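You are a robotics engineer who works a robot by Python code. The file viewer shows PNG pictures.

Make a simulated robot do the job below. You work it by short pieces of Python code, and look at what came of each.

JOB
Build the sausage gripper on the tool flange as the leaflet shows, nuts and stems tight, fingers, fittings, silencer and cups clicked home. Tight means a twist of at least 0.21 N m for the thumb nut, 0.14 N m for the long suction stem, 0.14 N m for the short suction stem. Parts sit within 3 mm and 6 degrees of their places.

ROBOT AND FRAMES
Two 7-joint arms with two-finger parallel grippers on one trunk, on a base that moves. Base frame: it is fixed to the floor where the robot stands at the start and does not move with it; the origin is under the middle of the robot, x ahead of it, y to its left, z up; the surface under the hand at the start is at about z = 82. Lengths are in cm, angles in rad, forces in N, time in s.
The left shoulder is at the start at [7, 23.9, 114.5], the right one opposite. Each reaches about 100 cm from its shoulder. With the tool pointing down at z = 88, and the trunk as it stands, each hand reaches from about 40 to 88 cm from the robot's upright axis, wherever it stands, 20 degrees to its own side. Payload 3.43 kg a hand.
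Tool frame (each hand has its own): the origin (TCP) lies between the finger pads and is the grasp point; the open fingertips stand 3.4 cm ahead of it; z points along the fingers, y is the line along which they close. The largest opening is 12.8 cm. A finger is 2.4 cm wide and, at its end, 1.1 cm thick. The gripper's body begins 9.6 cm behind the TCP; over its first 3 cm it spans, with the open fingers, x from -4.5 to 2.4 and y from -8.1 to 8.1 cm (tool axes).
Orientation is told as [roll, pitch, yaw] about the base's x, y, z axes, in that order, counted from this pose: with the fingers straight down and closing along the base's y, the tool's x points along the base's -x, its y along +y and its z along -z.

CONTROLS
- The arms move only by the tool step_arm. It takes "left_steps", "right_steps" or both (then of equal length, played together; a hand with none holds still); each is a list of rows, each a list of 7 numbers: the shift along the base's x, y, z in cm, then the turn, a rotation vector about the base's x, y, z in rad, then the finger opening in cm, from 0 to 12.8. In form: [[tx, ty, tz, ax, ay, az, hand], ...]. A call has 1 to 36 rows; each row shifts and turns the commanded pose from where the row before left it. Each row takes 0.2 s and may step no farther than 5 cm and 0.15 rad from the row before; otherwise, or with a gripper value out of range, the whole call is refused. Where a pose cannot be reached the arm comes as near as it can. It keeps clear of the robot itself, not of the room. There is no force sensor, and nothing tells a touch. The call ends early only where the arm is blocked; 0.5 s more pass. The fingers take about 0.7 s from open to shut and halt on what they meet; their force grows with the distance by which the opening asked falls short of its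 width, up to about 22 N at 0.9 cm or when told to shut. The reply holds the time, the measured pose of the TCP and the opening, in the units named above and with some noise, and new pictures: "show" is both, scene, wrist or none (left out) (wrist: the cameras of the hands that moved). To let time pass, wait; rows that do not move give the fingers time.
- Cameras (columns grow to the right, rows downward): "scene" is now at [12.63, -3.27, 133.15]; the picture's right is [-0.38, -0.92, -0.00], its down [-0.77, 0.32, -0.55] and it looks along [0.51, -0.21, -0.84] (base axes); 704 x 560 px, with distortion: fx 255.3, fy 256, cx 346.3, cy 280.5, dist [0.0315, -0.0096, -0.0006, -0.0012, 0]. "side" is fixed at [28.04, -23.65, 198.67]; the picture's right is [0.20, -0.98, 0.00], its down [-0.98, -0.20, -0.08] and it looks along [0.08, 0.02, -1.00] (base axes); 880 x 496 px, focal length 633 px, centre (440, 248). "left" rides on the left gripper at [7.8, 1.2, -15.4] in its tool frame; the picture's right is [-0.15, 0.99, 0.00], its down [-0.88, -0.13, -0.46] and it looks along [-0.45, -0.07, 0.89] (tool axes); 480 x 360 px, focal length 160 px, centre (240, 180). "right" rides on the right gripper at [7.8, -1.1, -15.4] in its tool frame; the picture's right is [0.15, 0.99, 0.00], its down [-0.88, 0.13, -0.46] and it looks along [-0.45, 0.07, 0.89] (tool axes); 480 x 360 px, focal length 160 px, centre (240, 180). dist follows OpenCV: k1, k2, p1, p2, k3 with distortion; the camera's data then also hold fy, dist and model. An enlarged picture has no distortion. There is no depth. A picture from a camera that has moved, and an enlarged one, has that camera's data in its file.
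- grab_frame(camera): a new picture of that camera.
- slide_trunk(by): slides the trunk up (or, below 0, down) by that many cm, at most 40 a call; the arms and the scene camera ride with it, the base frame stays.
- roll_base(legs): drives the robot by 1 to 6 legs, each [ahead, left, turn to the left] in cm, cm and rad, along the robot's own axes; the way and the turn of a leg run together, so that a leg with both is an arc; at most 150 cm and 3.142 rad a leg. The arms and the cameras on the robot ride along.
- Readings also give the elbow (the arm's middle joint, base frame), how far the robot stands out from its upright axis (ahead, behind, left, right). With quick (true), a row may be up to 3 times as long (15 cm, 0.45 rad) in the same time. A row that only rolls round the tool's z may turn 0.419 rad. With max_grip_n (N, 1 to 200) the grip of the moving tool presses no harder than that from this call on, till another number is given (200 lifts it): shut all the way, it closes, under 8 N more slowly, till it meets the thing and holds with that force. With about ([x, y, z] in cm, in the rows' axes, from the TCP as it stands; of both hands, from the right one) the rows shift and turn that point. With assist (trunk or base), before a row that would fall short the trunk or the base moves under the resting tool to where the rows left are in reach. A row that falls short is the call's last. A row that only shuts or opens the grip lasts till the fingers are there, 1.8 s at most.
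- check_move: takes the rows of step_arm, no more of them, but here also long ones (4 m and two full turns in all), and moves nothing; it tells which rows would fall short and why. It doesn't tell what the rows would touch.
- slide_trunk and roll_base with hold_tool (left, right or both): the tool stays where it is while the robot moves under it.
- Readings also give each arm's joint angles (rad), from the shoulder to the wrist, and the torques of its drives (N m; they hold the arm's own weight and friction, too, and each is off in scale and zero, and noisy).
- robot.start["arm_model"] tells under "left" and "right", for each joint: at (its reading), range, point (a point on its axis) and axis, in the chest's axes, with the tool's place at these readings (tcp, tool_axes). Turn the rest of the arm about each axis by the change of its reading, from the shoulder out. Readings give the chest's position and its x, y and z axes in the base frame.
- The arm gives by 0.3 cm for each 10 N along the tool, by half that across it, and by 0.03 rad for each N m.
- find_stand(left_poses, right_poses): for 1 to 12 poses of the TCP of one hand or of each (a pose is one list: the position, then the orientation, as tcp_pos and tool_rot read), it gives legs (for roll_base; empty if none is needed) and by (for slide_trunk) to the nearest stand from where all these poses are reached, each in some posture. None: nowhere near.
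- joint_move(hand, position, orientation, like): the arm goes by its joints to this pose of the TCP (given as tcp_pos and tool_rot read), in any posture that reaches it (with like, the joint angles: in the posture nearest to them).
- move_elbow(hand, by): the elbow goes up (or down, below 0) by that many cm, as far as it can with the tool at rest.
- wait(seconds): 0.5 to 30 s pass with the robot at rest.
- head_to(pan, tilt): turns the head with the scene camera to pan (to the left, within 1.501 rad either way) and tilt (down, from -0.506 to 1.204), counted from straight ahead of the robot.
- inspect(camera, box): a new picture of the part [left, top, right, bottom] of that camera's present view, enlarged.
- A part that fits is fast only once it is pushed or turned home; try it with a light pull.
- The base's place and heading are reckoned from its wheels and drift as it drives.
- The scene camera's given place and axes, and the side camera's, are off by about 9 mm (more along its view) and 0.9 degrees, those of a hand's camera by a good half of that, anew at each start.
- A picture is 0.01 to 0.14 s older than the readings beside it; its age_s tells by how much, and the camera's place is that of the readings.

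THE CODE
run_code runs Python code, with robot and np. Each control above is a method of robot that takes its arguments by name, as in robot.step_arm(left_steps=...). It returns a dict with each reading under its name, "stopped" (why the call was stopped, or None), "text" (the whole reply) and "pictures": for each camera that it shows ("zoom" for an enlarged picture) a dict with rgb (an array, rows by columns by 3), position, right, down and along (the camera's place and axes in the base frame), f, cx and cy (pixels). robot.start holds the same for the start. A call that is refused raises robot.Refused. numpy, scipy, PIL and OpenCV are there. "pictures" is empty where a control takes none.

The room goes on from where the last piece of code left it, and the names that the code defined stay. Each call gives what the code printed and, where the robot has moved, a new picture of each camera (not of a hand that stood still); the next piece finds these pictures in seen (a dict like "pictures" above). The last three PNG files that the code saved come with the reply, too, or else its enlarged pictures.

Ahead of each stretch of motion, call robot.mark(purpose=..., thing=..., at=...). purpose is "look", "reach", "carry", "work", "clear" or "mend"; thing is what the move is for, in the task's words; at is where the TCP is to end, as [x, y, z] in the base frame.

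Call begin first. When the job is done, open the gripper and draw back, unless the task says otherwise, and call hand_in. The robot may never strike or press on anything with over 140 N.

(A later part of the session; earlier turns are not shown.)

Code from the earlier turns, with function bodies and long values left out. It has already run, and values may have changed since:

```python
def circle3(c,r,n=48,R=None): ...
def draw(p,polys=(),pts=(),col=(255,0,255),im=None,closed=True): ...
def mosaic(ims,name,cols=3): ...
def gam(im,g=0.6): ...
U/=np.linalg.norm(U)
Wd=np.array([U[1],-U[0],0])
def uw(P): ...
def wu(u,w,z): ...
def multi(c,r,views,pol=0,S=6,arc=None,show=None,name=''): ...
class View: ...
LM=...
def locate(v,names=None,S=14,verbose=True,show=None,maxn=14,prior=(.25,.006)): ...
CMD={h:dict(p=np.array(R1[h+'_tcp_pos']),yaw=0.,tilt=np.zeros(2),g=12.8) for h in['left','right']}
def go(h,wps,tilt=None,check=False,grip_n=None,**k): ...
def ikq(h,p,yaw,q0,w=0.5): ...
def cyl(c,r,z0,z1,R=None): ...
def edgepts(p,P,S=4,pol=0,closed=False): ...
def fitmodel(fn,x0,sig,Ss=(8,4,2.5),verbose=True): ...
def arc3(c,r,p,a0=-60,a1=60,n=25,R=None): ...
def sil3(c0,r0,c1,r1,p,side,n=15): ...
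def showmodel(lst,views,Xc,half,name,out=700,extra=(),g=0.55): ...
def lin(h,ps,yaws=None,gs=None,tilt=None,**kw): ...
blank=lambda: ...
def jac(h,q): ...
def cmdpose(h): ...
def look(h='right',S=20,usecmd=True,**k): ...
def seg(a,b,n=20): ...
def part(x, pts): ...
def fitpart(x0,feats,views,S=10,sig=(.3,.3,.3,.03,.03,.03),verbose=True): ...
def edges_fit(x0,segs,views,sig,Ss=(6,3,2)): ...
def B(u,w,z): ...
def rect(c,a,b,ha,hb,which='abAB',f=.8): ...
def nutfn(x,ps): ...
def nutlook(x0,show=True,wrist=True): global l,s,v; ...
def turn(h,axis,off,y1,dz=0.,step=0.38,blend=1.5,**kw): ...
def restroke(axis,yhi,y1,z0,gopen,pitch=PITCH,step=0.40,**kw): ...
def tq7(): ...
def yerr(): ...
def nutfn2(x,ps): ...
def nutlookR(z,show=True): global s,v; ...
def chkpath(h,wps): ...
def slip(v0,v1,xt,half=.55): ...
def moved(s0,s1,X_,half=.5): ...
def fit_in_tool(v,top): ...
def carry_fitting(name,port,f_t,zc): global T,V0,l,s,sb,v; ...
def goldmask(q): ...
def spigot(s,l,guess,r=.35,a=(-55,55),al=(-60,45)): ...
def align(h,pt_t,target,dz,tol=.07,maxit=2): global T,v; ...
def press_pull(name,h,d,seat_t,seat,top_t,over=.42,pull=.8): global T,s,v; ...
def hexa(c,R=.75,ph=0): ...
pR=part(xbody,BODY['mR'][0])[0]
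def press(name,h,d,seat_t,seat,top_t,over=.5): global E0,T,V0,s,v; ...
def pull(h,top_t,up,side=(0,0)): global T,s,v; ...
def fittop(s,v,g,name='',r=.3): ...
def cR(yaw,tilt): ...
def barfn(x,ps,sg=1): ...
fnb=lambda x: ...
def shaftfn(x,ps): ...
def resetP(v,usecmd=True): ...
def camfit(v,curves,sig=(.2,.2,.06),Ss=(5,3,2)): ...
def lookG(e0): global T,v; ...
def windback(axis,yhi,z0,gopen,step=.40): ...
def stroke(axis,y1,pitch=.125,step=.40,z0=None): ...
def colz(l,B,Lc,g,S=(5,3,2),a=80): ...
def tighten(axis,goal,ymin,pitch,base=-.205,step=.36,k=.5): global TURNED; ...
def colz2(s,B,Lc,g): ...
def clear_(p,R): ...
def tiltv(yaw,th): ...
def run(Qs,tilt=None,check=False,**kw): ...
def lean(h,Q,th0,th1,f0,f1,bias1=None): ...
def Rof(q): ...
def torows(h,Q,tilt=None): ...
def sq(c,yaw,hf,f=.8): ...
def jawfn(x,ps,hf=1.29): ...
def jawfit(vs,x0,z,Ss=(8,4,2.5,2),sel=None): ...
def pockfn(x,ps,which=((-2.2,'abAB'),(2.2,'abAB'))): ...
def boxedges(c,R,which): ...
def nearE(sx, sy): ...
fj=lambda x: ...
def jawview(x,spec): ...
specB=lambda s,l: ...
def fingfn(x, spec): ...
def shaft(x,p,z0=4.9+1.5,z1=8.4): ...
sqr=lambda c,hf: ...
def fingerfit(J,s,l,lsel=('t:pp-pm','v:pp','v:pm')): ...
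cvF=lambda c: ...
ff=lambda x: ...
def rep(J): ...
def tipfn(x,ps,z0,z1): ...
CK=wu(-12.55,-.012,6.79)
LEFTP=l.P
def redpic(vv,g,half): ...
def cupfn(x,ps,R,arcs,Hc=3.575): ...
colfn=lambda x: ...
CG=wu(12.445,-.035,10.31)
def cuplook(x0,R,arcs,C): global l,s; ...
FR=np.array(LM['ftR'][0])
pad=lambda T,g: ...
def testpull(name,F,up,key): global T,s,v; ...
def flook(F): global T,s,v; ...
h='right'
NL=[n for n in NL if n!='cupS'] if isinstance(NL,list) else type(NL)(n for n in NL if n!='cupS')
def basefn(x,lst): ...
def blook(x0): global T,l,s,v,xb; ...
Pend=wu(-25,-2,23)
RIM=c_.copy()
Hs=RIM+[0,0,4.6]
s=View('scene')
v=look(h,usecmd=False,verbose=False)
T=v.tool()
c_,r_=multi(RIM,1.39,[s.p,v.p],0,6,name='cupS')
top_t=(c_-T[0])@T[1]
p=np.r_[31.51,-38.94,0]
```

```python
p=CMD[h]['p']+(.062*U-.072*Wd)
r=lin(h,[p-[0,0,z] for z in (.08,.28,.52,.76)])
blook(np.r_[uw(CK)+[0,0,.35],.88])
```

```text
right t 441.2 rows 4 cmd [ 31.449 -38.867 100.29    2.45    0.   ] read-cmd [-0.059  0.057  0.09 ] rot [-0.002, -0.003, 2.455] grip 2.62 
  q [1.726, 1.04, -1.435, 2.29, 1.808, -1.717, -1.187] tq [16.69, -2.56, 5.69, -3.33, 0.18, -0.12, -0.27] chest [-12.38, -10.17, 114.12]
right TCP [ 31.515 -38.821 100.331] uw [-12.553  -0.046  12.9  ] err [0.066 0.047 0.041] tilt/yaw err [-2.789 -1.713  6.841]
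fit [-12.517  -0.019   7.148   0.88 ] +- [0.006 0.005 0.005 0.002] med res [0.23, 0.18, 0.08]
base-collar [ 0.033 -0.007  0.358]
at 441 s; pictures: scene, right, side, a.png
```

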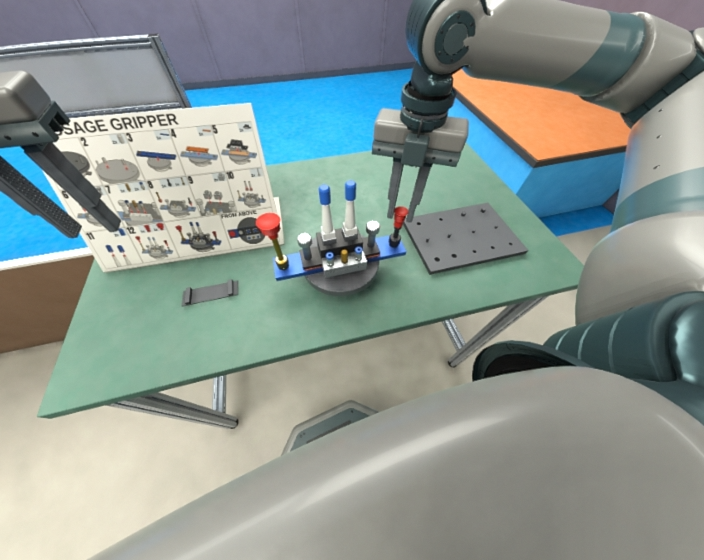

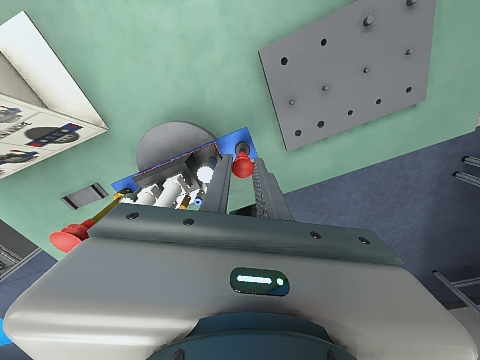

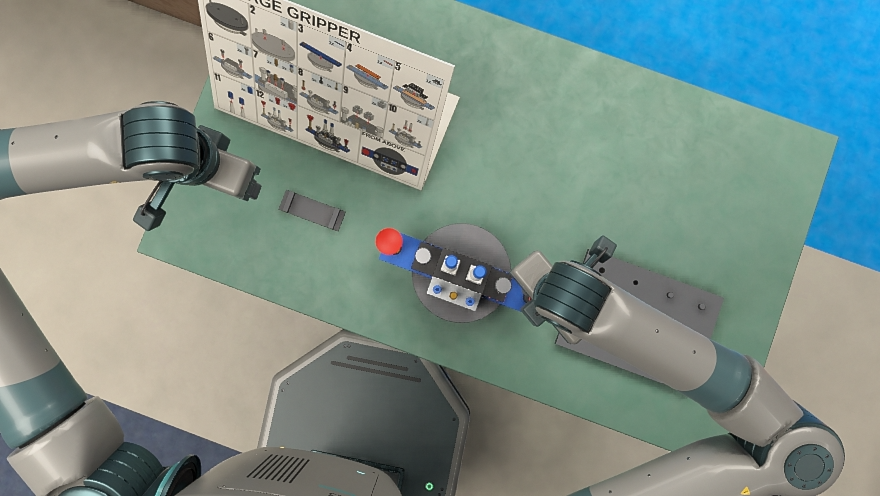

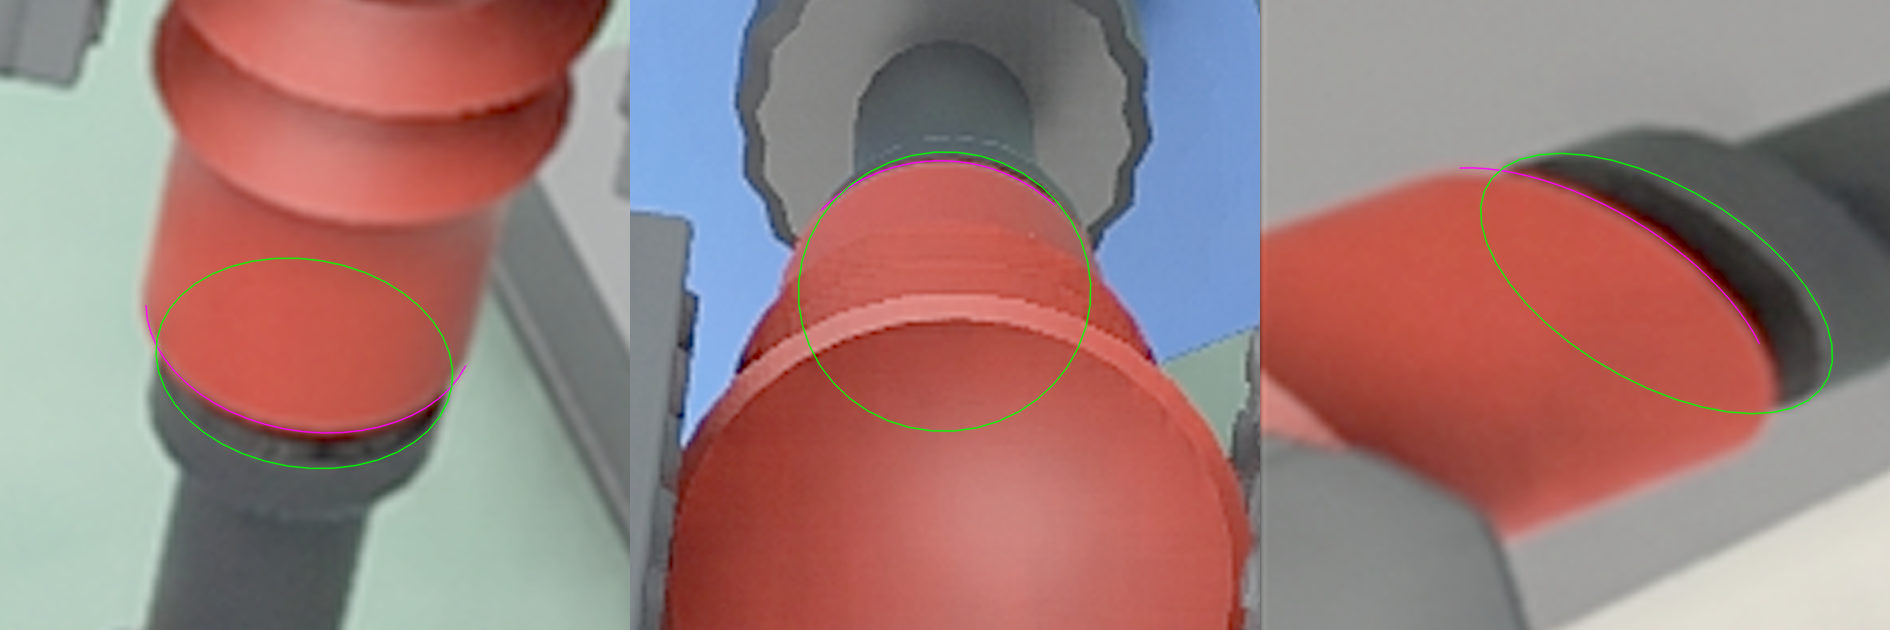

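```python
p=CMD[h]['p']+np.array([.02,-.01,0]); E0=v.err[2]; V0=v
robot.mark(purpose='work',thing='small suction cup',at=[float(p[0]),float(p[1]),99.95])
r=lin(h,[p-[0,0,z] for z in (.15,.45,.75,1.0,1.1)])
blook(np.r_[uw(CK)+[0,0,.03],.88]); print('push',v.err[2]-E0,'slip',slip(V0,v,top_t+[1.39,0,0]))
```

```text
right t 442.4 rows 5 cmd [ 31.469 -38.877  99.19    2.45    0.   ] read-cmd [-0.119  0.167  0.78 ] rot [-0.001, 0.001, 2.456] grip 2.62 
  q [1.716, 1.04, -1.438, 2.29, 1.794, -1.714, -1.189] tq [9.57, -4.41, 1.02, -2.05, -0.19, 0.67, -0.18] chest [-12.46, -10.39, 114.16]
right TCP [ 31.508 -38.792  99.929] uw [-12.526  -0.058  12.498] err [0.039 0.086 0.739] tilt/yaw err [1.138 3.061 6.814]
fit [-12.544  -0.015   6.786   0.88 ] +- [0.005 0.004 0.005 0.002] med res [0.11, 0.07, 0.1]
base-collar [ 0.006 -0.003 -0.004]
push 0.6977565135517096 slip (array([0.011, 0.   ]), 0.9619734883308411)
at 442 s; pictures: scene, right, side, a.png
```

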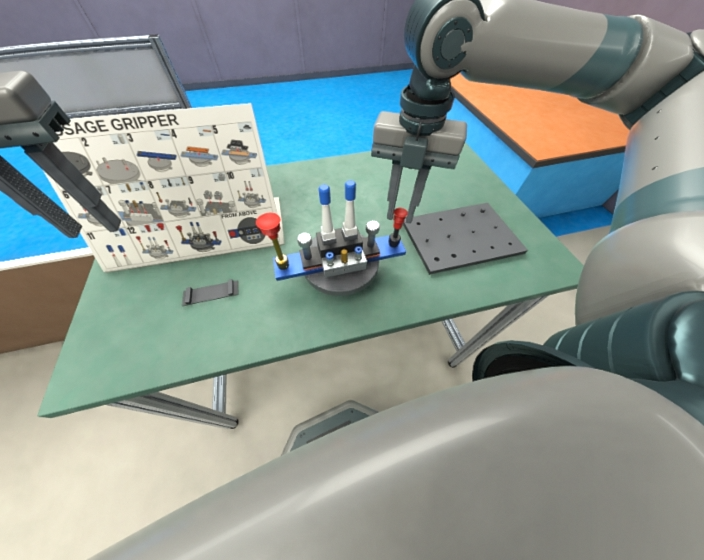

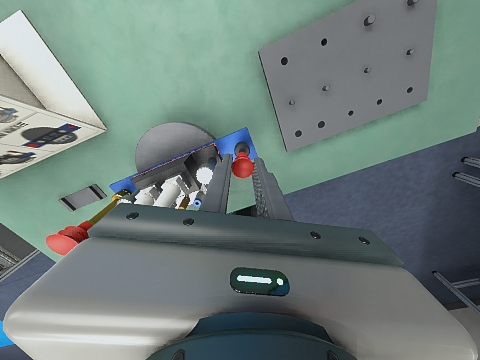

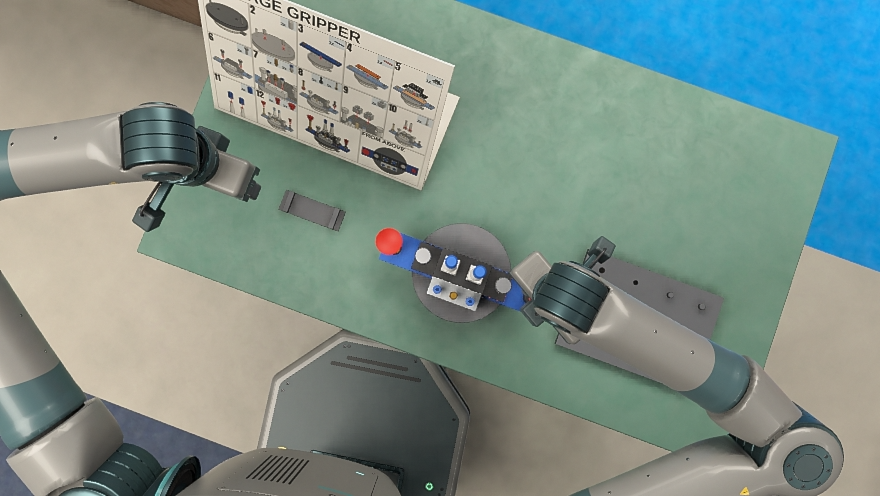

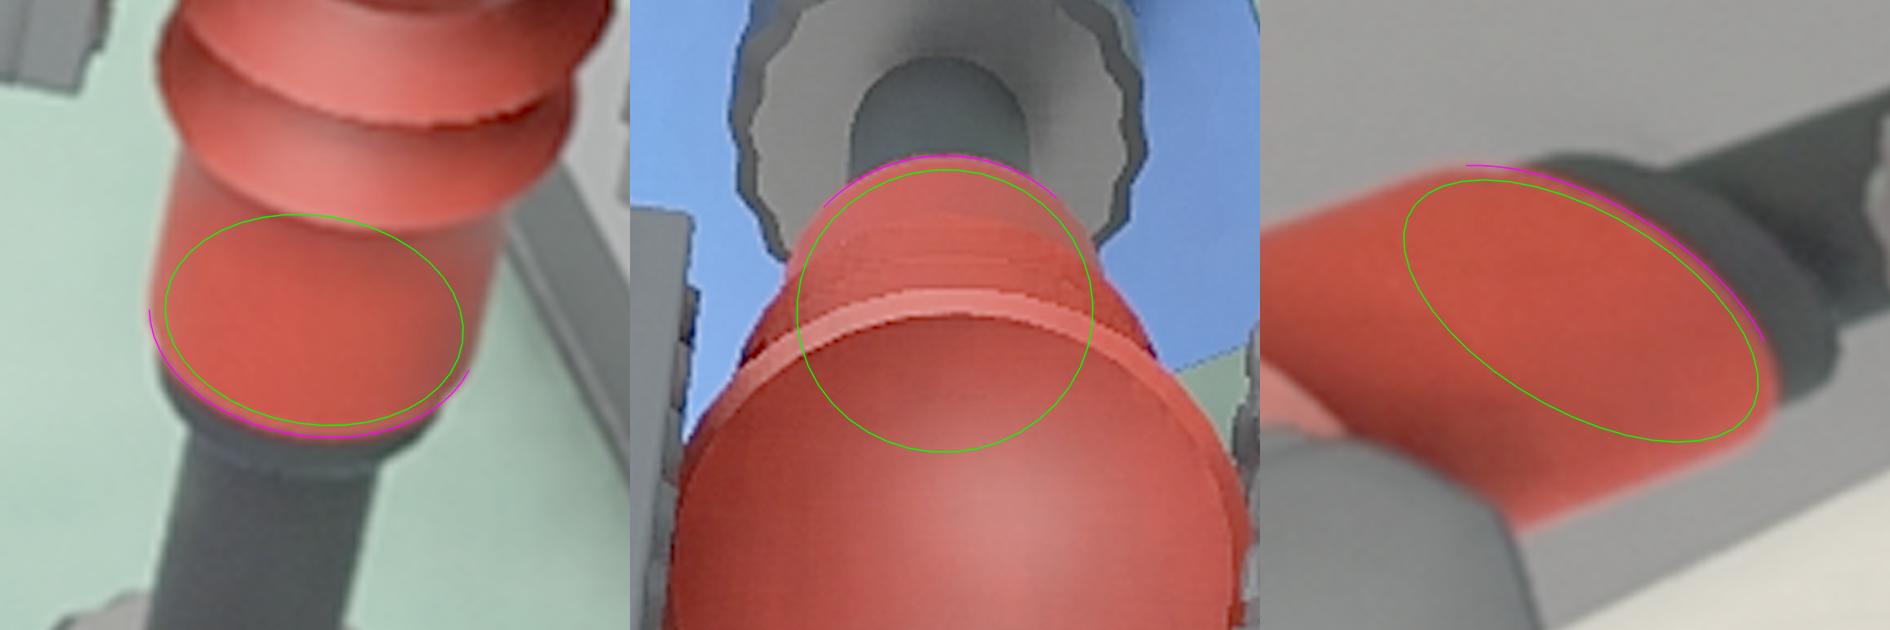

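```python
p=CMD[h]['p'].copy(); T1=T; V1=v
r=lin(h,[p+[0,0,z] for z in (.4,.7,.9,1.0)])
blook(np.r_[uw(CK)+[0,0,.03],.88]); print('TCP rose',T[0]-T1[0],'slip',slip(V1,v,top_t+[1.39,0,0]))
```

```text
right t 443.3 rows 4 cmd [ 31.469 -38.877 100.19    2.45    0.   ] read-cmd [-0.119  0.167 -0.21 ] rot [0.002, 0.0, 2.456] grip 2.62 
  q [1.717, 1.038, -1.435, 2.293, 1.799, -1.717, -1.182] tq [17.08, -3.59, 6.46, -2.53, 0.52, 0.41, -0.17] chest [-12.39, -10.24, 114.17]
right TCP [ 31.504 -38.798  99.954] uw [-12.533  -0.061  12.523] err [ 0.035  0.08  -0.236] tilt/yaw err [1.764 2.526 6.827]
fit [-12.542  -0.023   6.796   0.88 ] +- [0.005 0.004 0.005 0.002] med res [0.07, 0.07, 0.05]
base-collar [ 0.008 -0.011  0.006]
TCP rose [-0.004 -0.006  0.025] slip (array([0., 0.]), 0.9978044033050537)
at 443 s; pictures: scene, side, a.png
```

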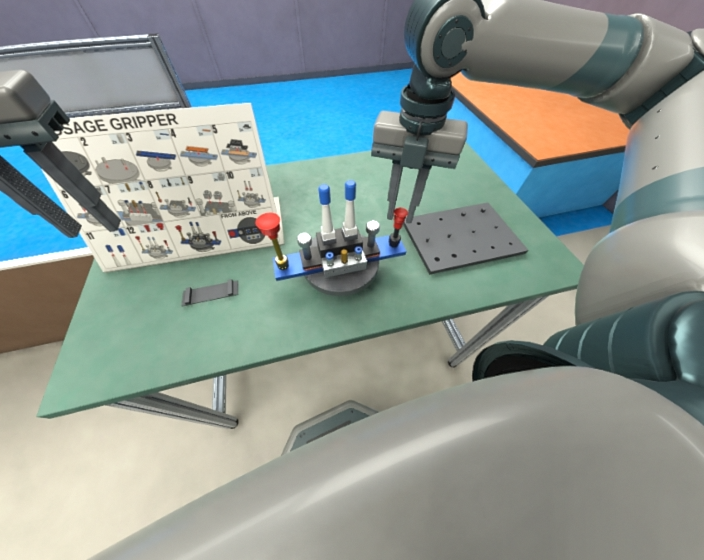

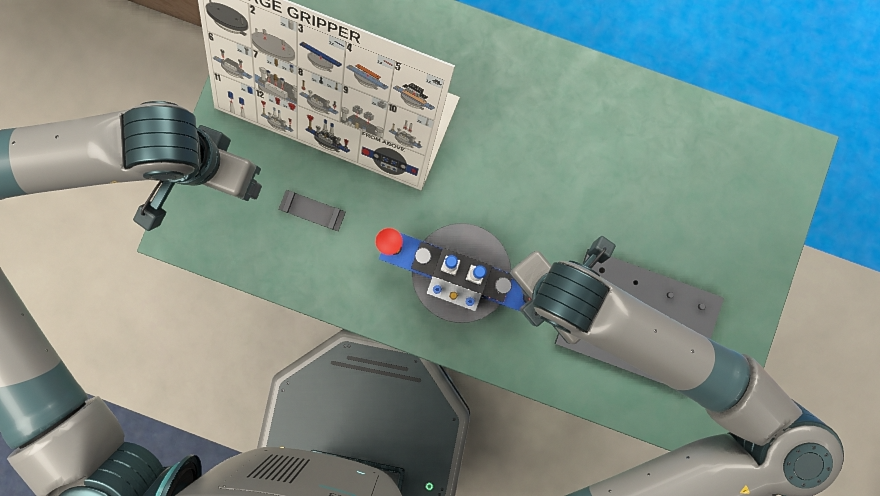

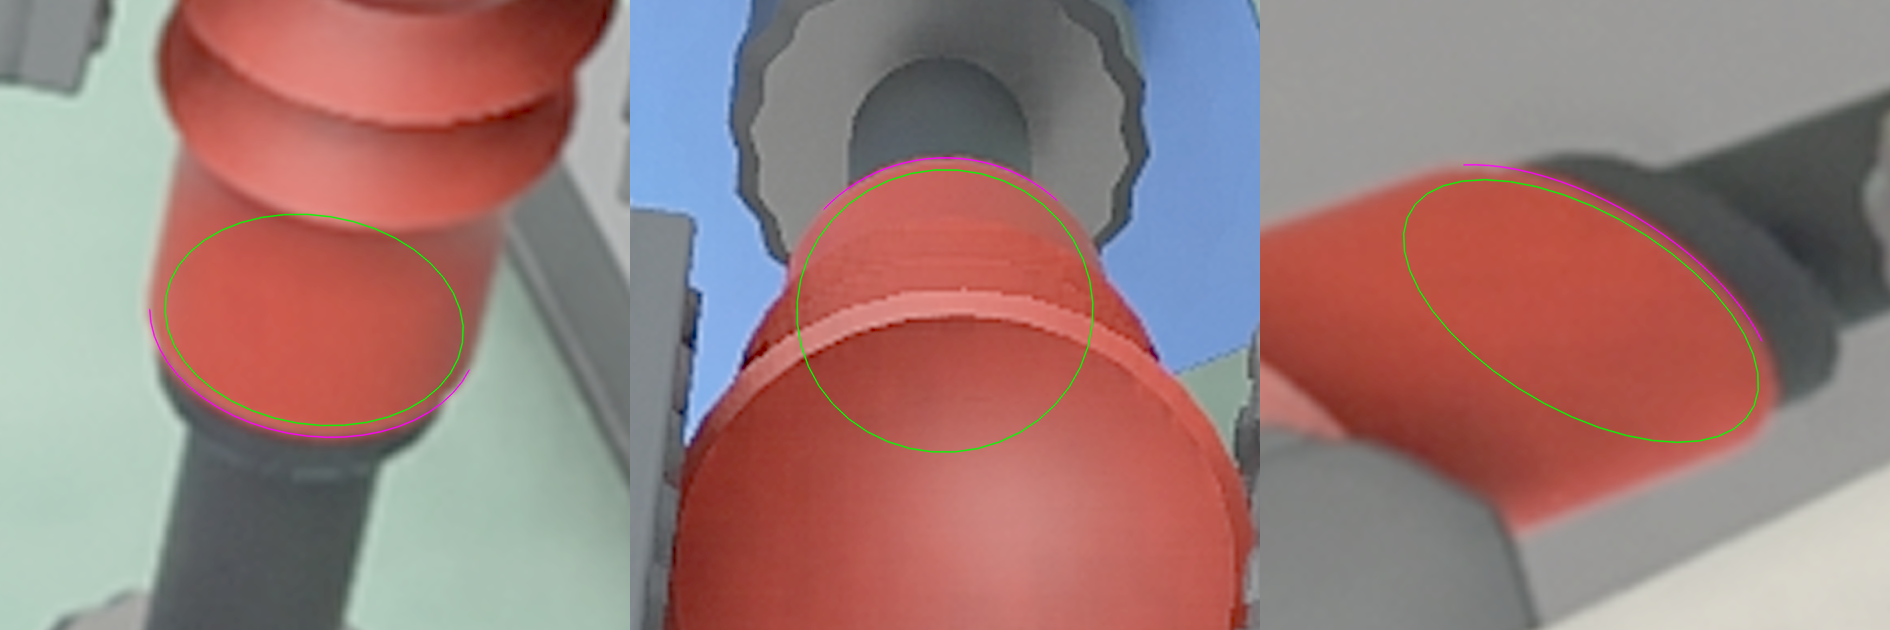

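```python
p=CMD[h]['p'].copy(); T1=T; V1=v
r=lin(h,[p+[0,0,.11]])
blook(np.r_[uw(CK)+[0,0,.03],.88]); print('TCP rose',T[0]-T1[0],'slip',slip(V1,v,top_t+[1.39,0,0]))
```

```text
right t 443.9 rows 1 cmd [ 31.469 -38.877 100.3     2.45    0.   ] read-cmd [-0.119  0.157 -0.32 ] rot [0.004, -0.002, 2.456] grip 2.62 
  q [1.717, 1.038, -1.435, 2.293, 1.801, -1.717, -1.183] tq [17.71, -4.0, 7.5, -3.49, 0.18, 0.25, -0.22] chest [-12.36, -10.24, 114.18]
right TCP [ 31.542 -38.804  99.935] uw [-12.533  -0.022  12.505] err [ 0.073  0.073 -0.365] tilt/yaw err [4.033 0.779 6.629]
fit [-12.553   0.002   6.781   0.881] +- [0.006 0.004 0.007 0.003] med res [0.27, 0.19, 0.23]
base-collar [-0.003  0.014 -0.009]
TCP rose [ 0.038 -0.007 -0.018] slip (array([-0.011,  0.   ]), 0.9962694644927979)
at 444 s; pictures: scene, side, a.png
```

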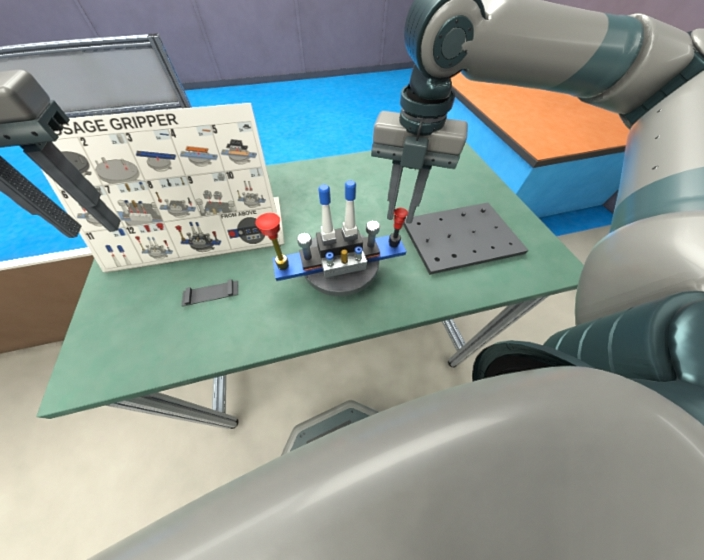

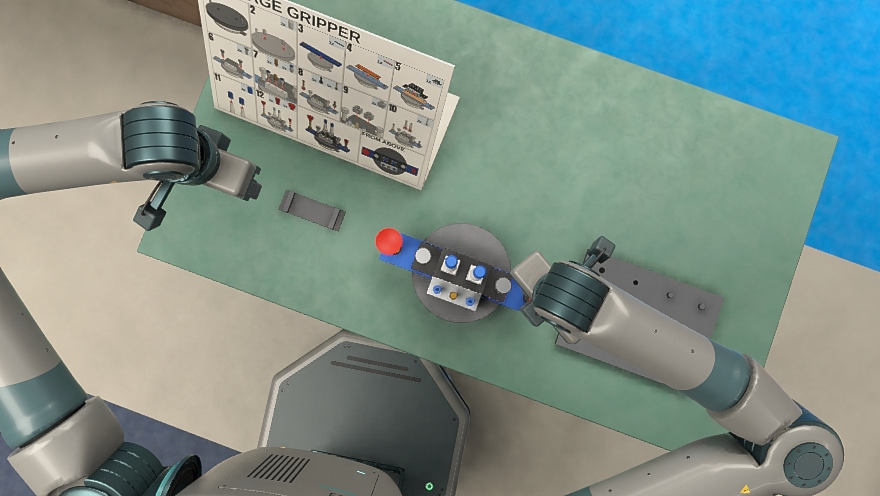

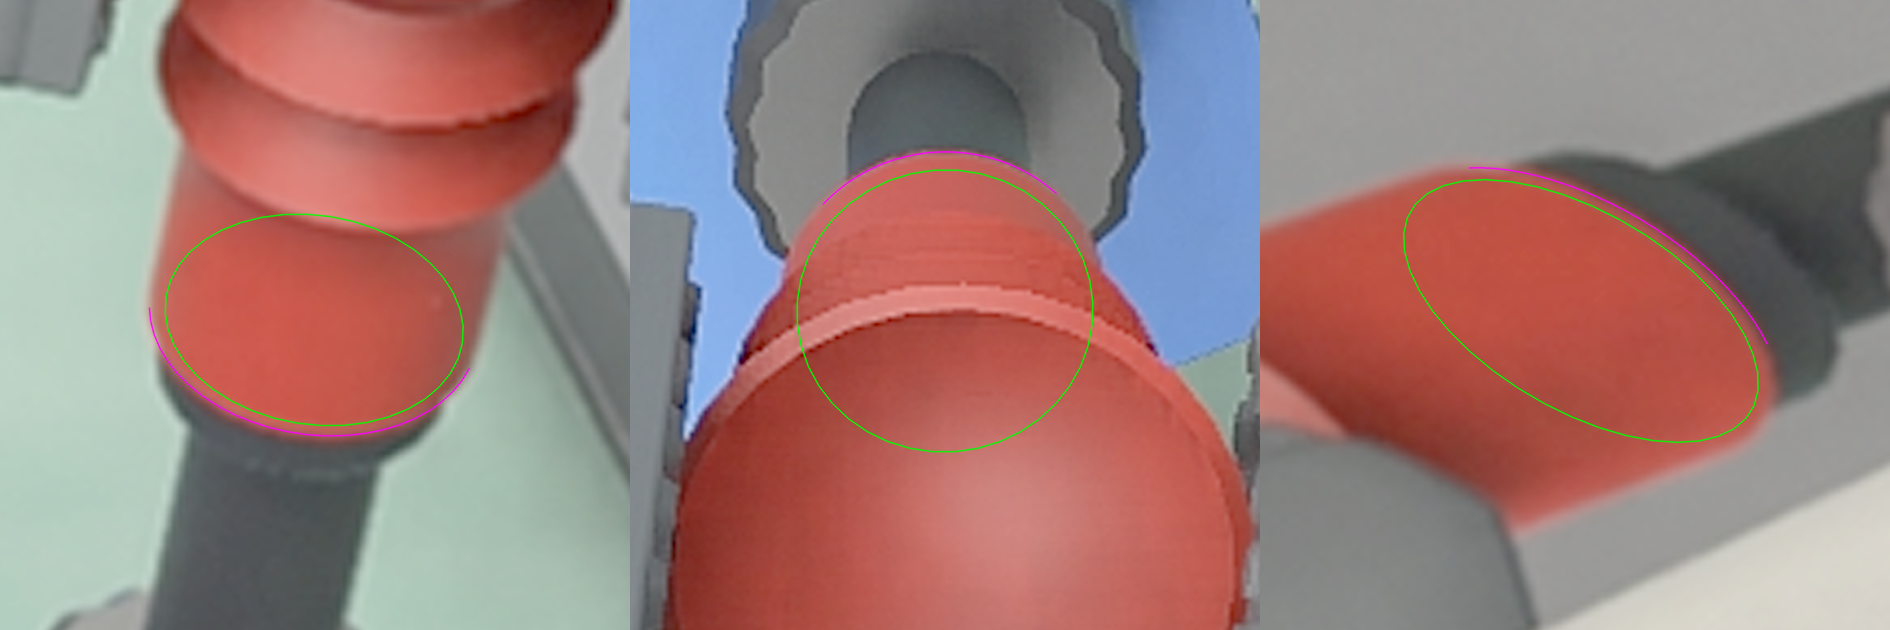

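```python
p=CMD[h]['p'].copy()
robot.mark(purpose='clear',thing='small suction cup',at=[float(a) for a in Pend])
r=lin(h,[p-[0,0,.42]]*4,gs=[0,0,0,4.0])
blook(np.r_[uw(CK)+[0,0,.05],.88])
for vv in (s,v): vv.around(RIM,2.5)
c_,r_=multi(CK+[0,0,3.62],1.39,[s.p,v.p],0,6,name='cupS'); print('rim-collar',uw(c_)-uw(CK))
```

```text
right t 445.1 rows 4 cmd [ 31.469 -38.877  99.88    2.45    4.   ] read-cmd [ 0.001  0.207 -0.18 ] rot [0.004, 0.0, 2.456] grip 4.0 
  q [1.712, 1.035, -1.438, 2.295, 1.794, -1.716, -1.178] tq [16.13, -3.46, 5.95, -3.14, 0.04, -0.11, -0.28] chest [-12.4, -10.2, 114.19]
right TCP [ 31.548 -38.622  99.644] uw [-12.352  -0.045  12.213] err [ 0.08   0.256 -0.236] tilt/yaw err [6.166 0.273 6.823]
fit [-12.565   0.005   6.778   0.881] +- [0.006 0.004 0.006 0.002] med res [0.24, 0.09, 0.22]
base-collar [-0.015  0.017 -0.012]
cupS [ 31.556 -38.829  97.834] r 1.391 [[0.1, 0.0], [-0.1, -0.0]] [-12.555  -0.004  10.404]
rim-collar [-0.005  0.008  3.614]
at 445 s; pictures: scene, right, side, a.png
```

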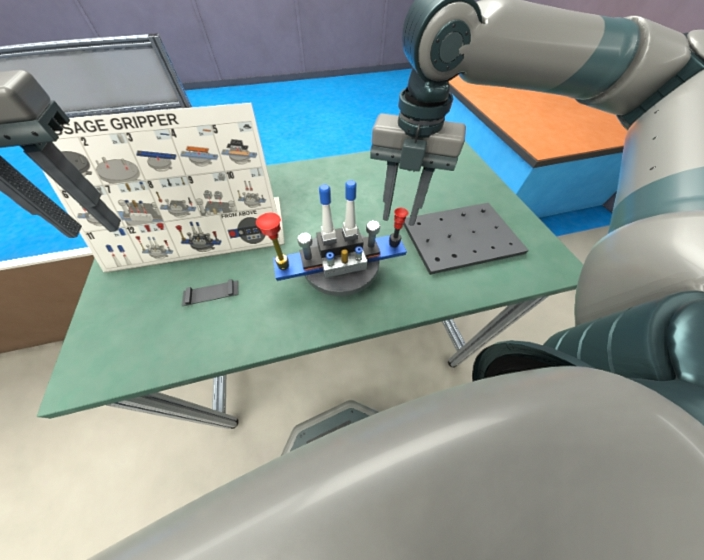

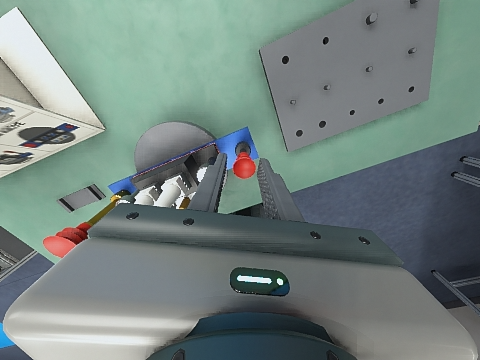

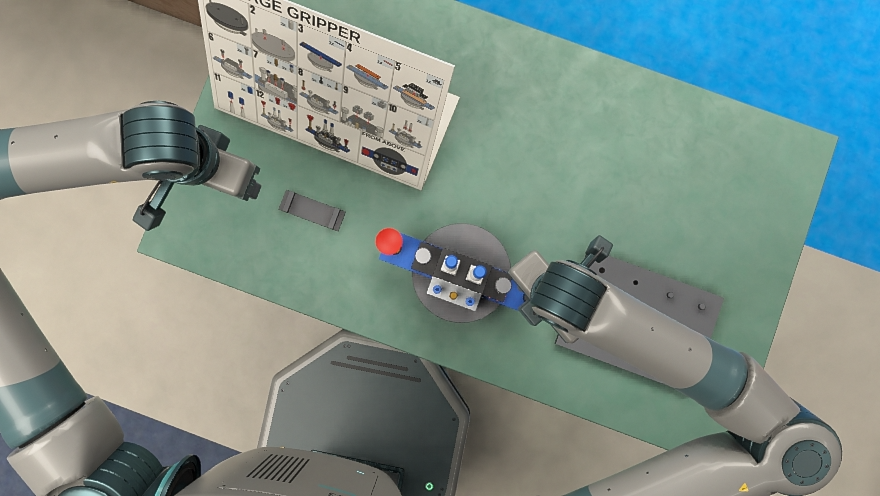

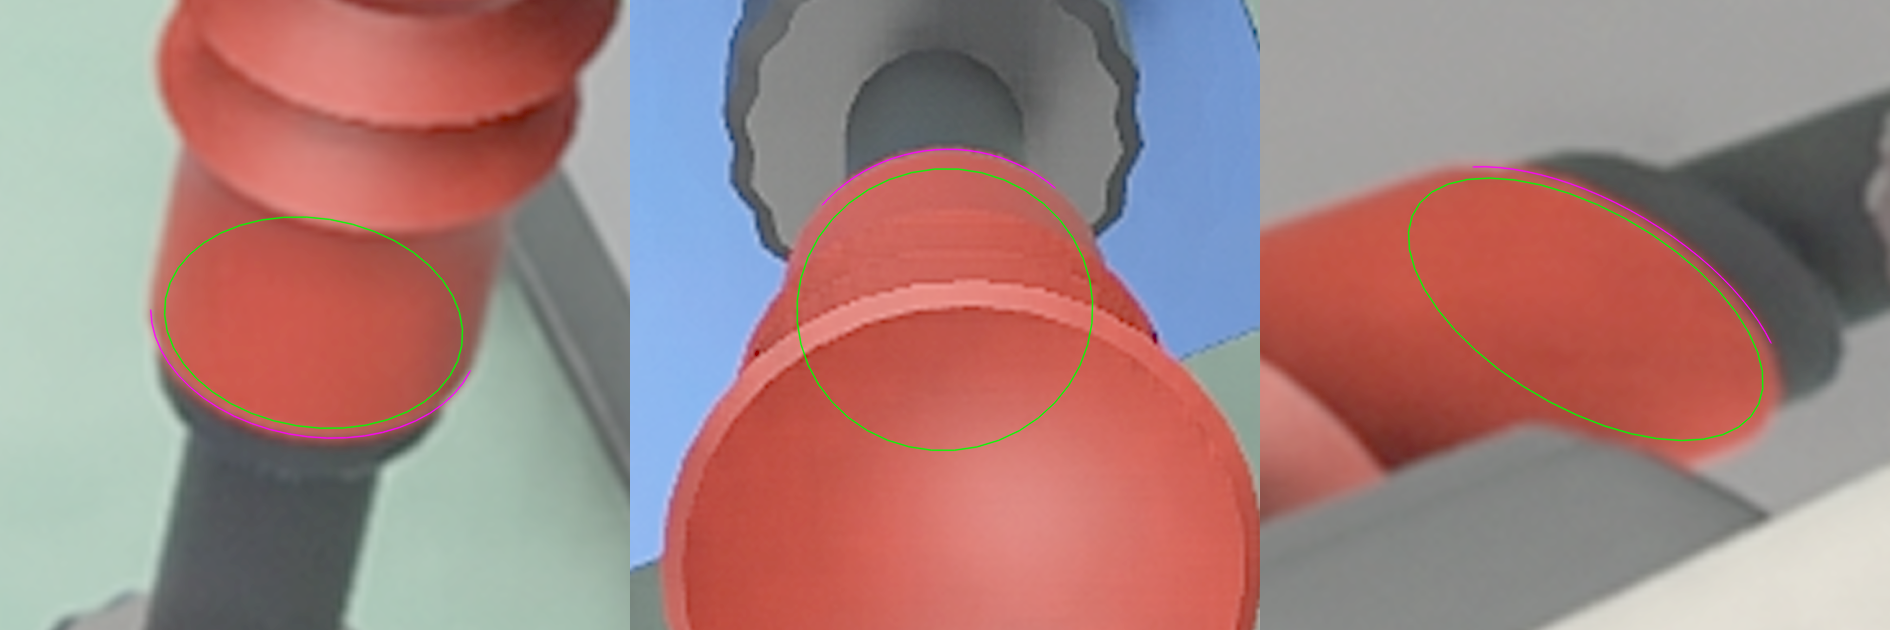

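```python
p=CMD[h]['p'].copy()
r=go(h,[(p+[0,0,6.0],None,None),(Pend,None,5.0)],rb=3.0,v0=.8)
s=View('scene'); locate(s,verbose=False); v=look(h,usecmd=False,verbose=False); T=v.tool()
l=View('left'); l.P=LEFTP; locate(l,names=NL,verbose=False)
for vv in (s,v,l): vv.around(CK+[0,0,1],3.2)
LB=[(s,(-80,80)),(v,(-75,75)),(l,(-30,75))]
xb=fitmodel(lambda x:basefn(x,LB),np.r_[uw(CK)+[0,0,.05],.88],[.2,.2,.2,.002],Ss=(5,4,3,2)); print('small base-collar',xb[:3]-uw(CK))
c_,r_=multi(CK+[0,0,3.65],1.39,[s.p,v.p],0,6,name='cupS'); print('rim-collar',uw(c_)-uw(CK))
cands=[k for k,val in list(globals().items()) if isinstance(val,np.ndarray) and val.shape==(3,) and val.dtype==float and np.linalg.norm(uw(val)[:2]-[12.45,0])<.5]
print([(k,uw(globals()[k]).round(3).tolist()) for k in cands])
```

```text
right t 447.1 rows 8 cmd [ 27.622 -50.803 110.431   2.45    5.   ] read-cmd [ 0.048 -0.117 -0.101] rot [-0.004, -0.006, 2.458] grip 4.94 
  q [1.864, 1.297, -1.285, 2.18, 1.99, -1.972, -1.477] tq [12.67, -5.85, 5.31, -4.13, 0.06, -0.23, -0.25] chest [-12.49, -10.23, 114.38]
right TCP [ 27.706 -50.964 110.267] uw [-25.145  -1.891  22.836] err [ 0.085 -0.161 -0.164] tilt/yaw err [-3.615 -5.041  6.999]
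fit [-12.556  -0.01    6.789   0.88 ] +- [0.005 0.006 0.005 0.002] med res [0.11, 0.1, 0.18]
small base-collar [-0.006  0.002 -0.001]
cupS [ 31.554 -38.819  97.845] r 1.395 [[-0.1, -0.0], [0.1, 0.0]] [-12.546  -0.008  10.414]
rim-collar [0.004 0.004 3.624]
[('cc', [12.446, -0.039, 10.304]), ('BG', [12.454, -0.017, 1.795]), ('col', [12.771, -0.249, 10.563]), ('CG', [12.445, -0.035, 10.31]), ('rt', [12.611, 0.162, 15.236]), ('bt', [12.604, 0.145, 11.661])]
at 447 s; pictures: scene, right, side, 4589_zoom.png, 4590_zoom.png, 4591_zoom.png
```

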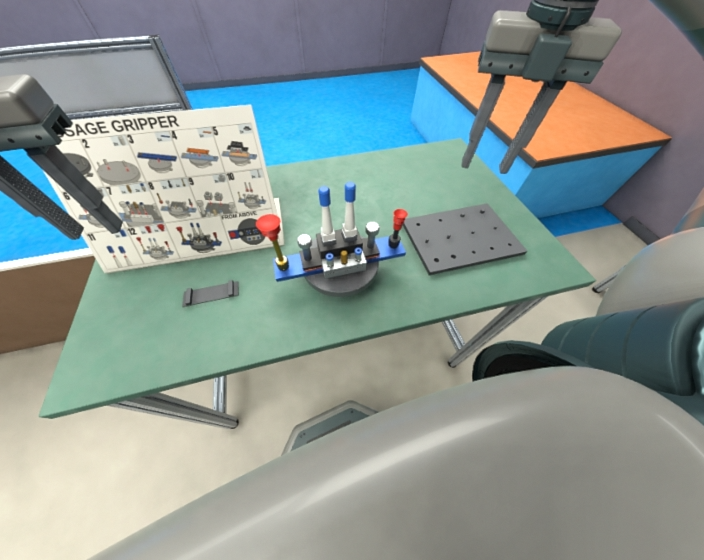

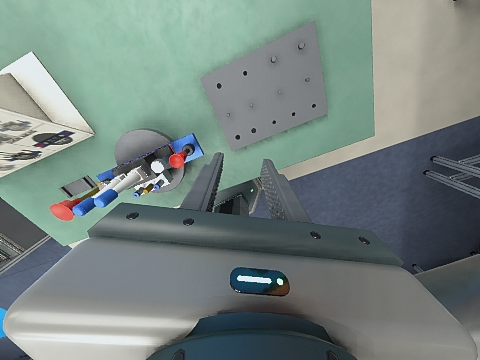

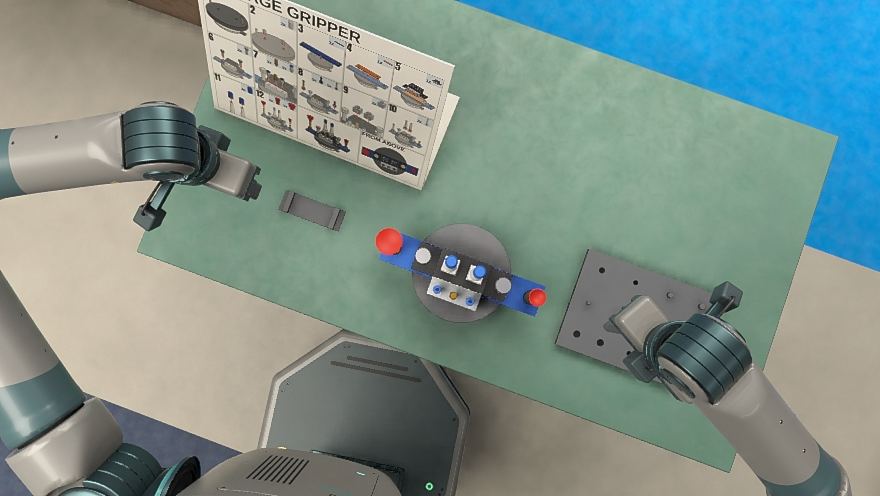

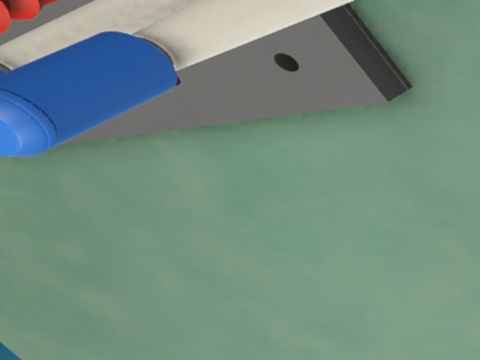

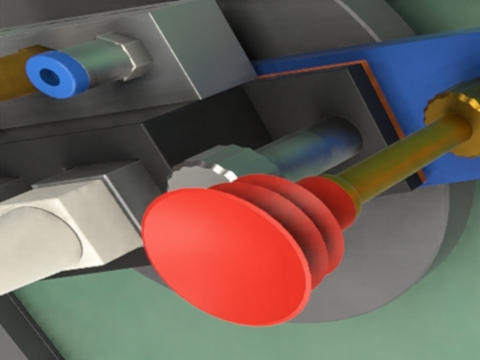

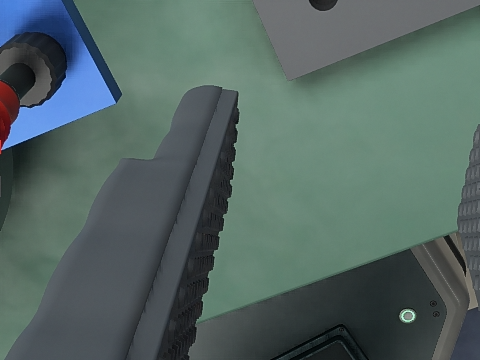

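```python
for vv in (s,v,l): vv.around(CG+[0,0,1.6],3.6)
LB=[(s,(-70,70)),(v,(-70,70)),(l,(-60,50))]
xg=fitmodel(lambda x:basefn(x,LB),np.r_[uw(CG)+[0,0,.05],.88],[.2,.2,.2,.002],Ss=(5,4,3,2)); print('big base-collar',xg[:3]-uw(CG))
c_,r_=multi(CG+[0,0,3.65],2.1,[s.p,v.p,l.p],0,6,name='cupB'); print('rim-collar',uw(c_)-uw(CG))
showmodel(basefn(xg,LB),[s,v,l],CG,1.7,'a.png',630)
for nm,c in (('ftR',FR),('ftL',LM['ftL'][0])):
    for vv in (s,v,l): vv.around(c,1.2)
    cc_,_=multi(c,.28,[s.p,v.p],0,5,name=nm)
pp=[]
for vv,Xc,hf in ((l,wu(0,-4.3,5.2),4.0),(l,wu(0,0,7.5),4.0),(v,wu(0,0,7.5),4.0)):
    a=vv.crop(Xc,hf,630); a['rgb']=gam(a['rgb'],.65); pp.append(draw(a,[]))
mosaic(pp,'b.png')
```

```text
fit [12.46  -0.021 10.294  0.88 ] +- [0.005 0.006 0.005 0.002] med res [0.06, 0.3, 0.28]
big base-collar [ 0.015  0.014 -0.016]
cupB [ 35.492 -14.125 101.333] r 2.094 [[-0.1, -0.1], [0.3, 0.1], [0.2, 0.1]] [12.461 -0.016 13.903]
rim-collar [0.016 0.019 3.593]
ftR [ 28.824 -28.573  94.429] r 0.284 [[-0.1, -0.0], [0.1, 0.0]] [-2.859 -4.321  6.999]
ftL [ 29.729 -22.842  94.43 ] r 0.283 [[-0.0, -0.0], [0.0, 0.0]] [ 2.943 -4.331  6.999]
at 447 s; pictures: a.png, b.png
```

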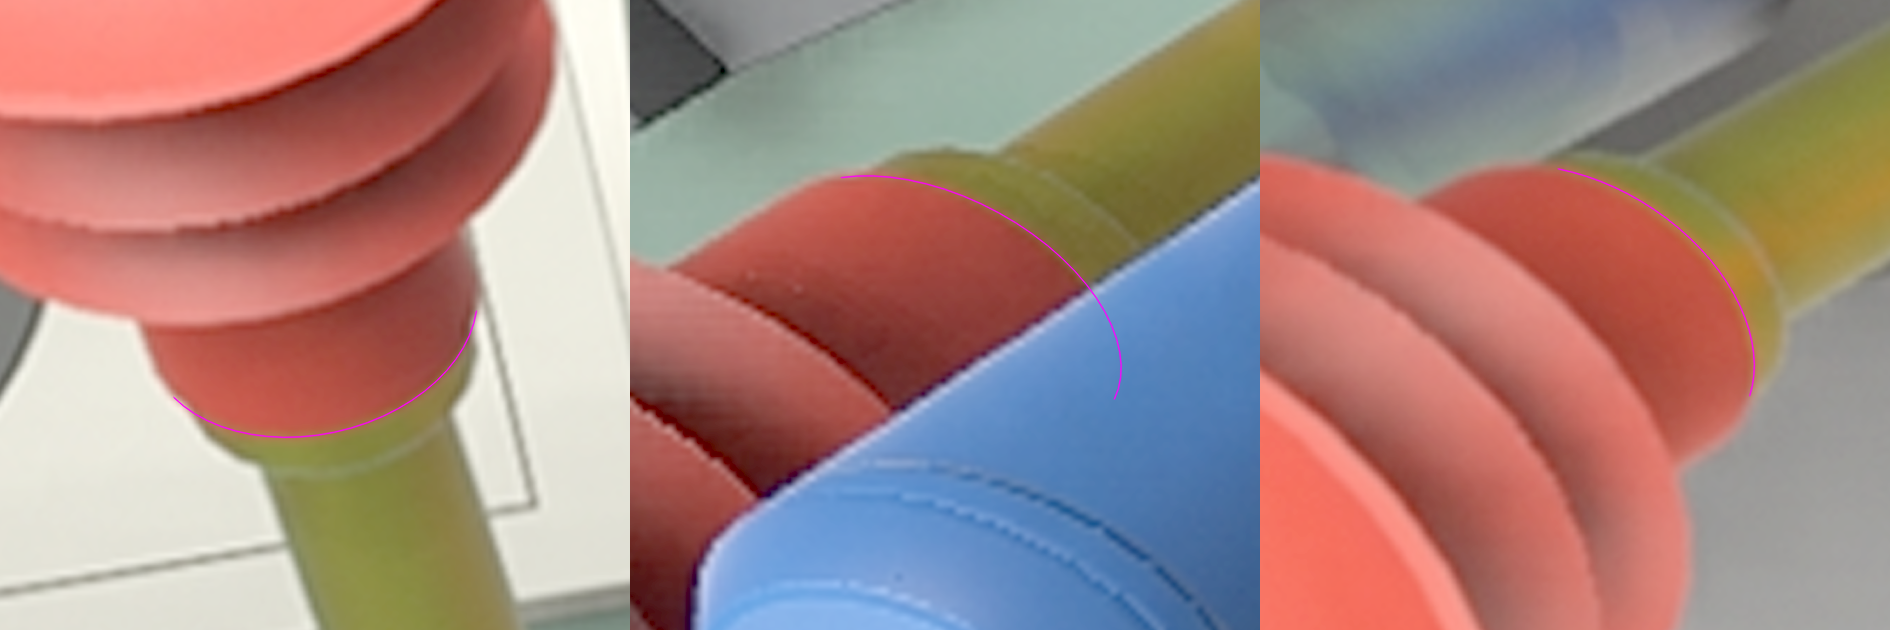

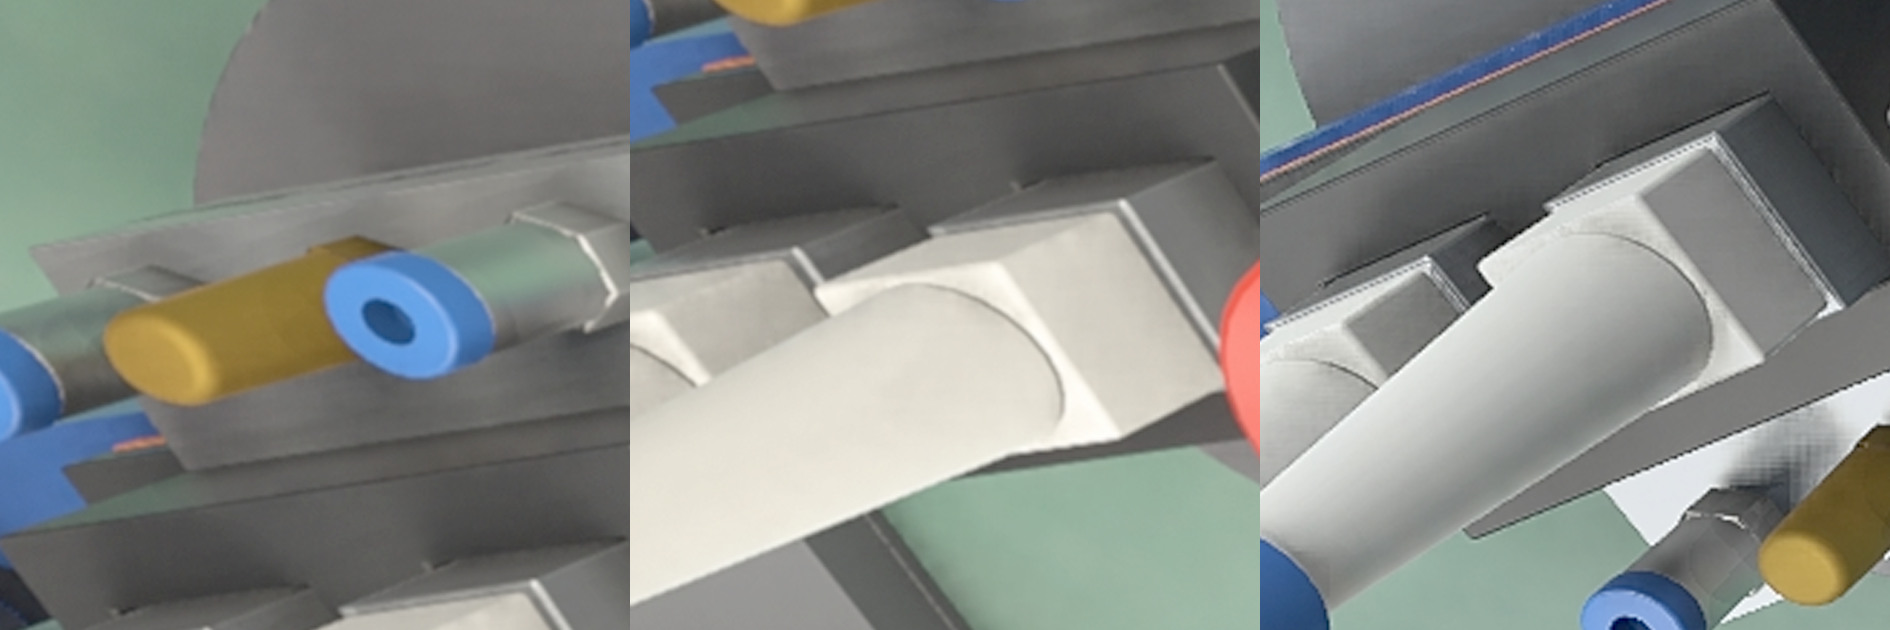

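```python
cands=[k for k,val in list(globals().items()) if isinstance(val,np.ndarray) and val.shape==(3,) and val.dtype==float and np.linalg.norm(uw(val)[:2]-[0.04,-4.33])<.4]
print([(k,uw(globals()[k]).round(3).tolist()) for k in cands])
pS=wu(0.042,-4.326,4.167); pp=[]
for vv in (s,v): vv.around(pS+[0,0,.5],1.6)
for vv,c in ((s,pS),(v,pS),(s,pR)):
    if c is pR: vv.around(pR+[0,0,.5],1.6)
    a=vv.crop(c+[0,0,.3],1.3,630); a['rgb']=gam(a['rgb'],.8); pp.append(draw(a,[circle3(c,.75,60)],col=(255,0,255)))
mosaic(pp,'a.png')
```

```text
[('nt', [0.046, -4.324, 7.067]), ('mM', [0.047, -4.323, 4.168]), ('pM', [0.046, -4.324, 4.167])]
at 447 s; pictures: a.png
```

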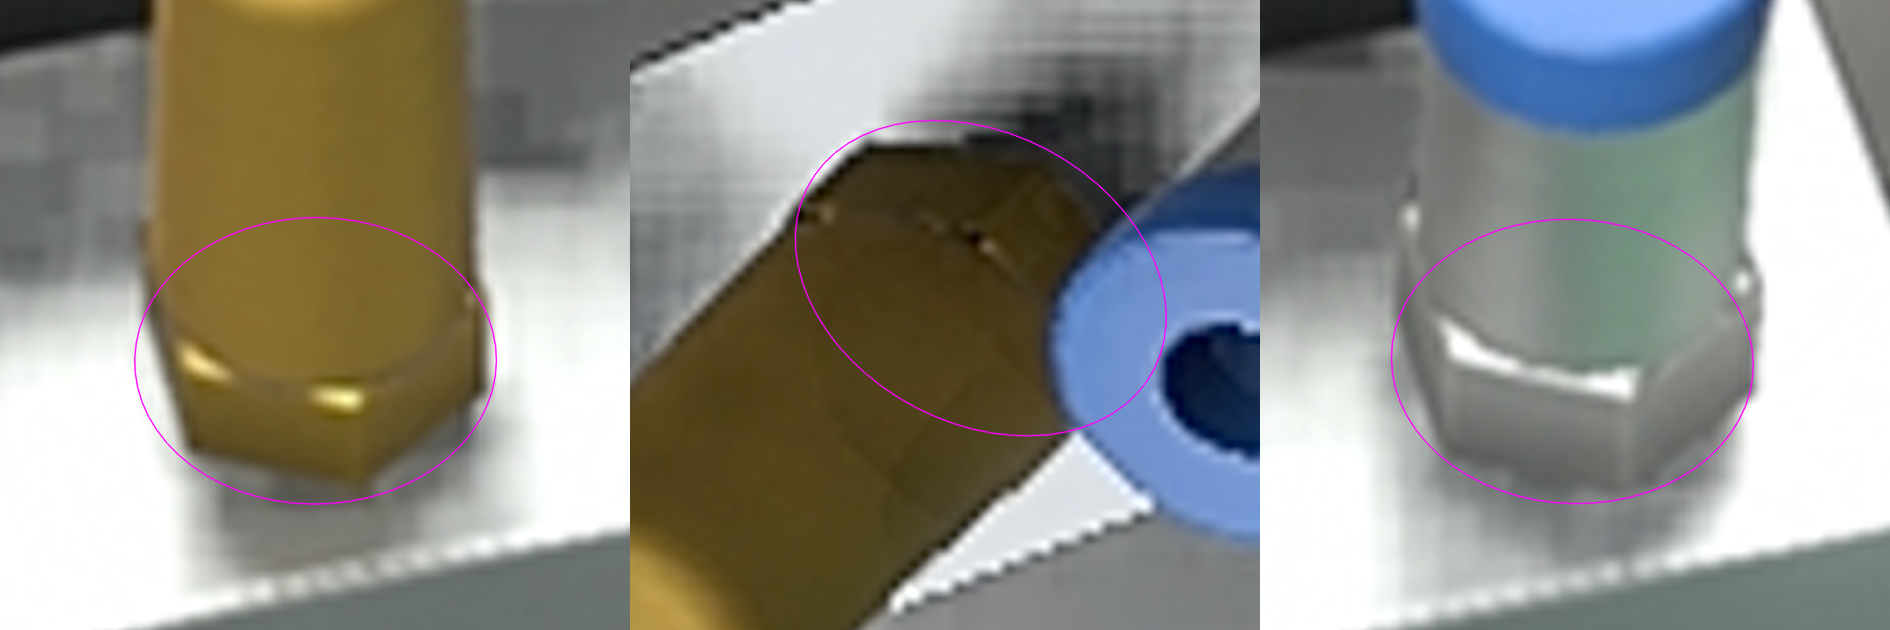

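Request:
hand_in()

```text
Handed in.
```

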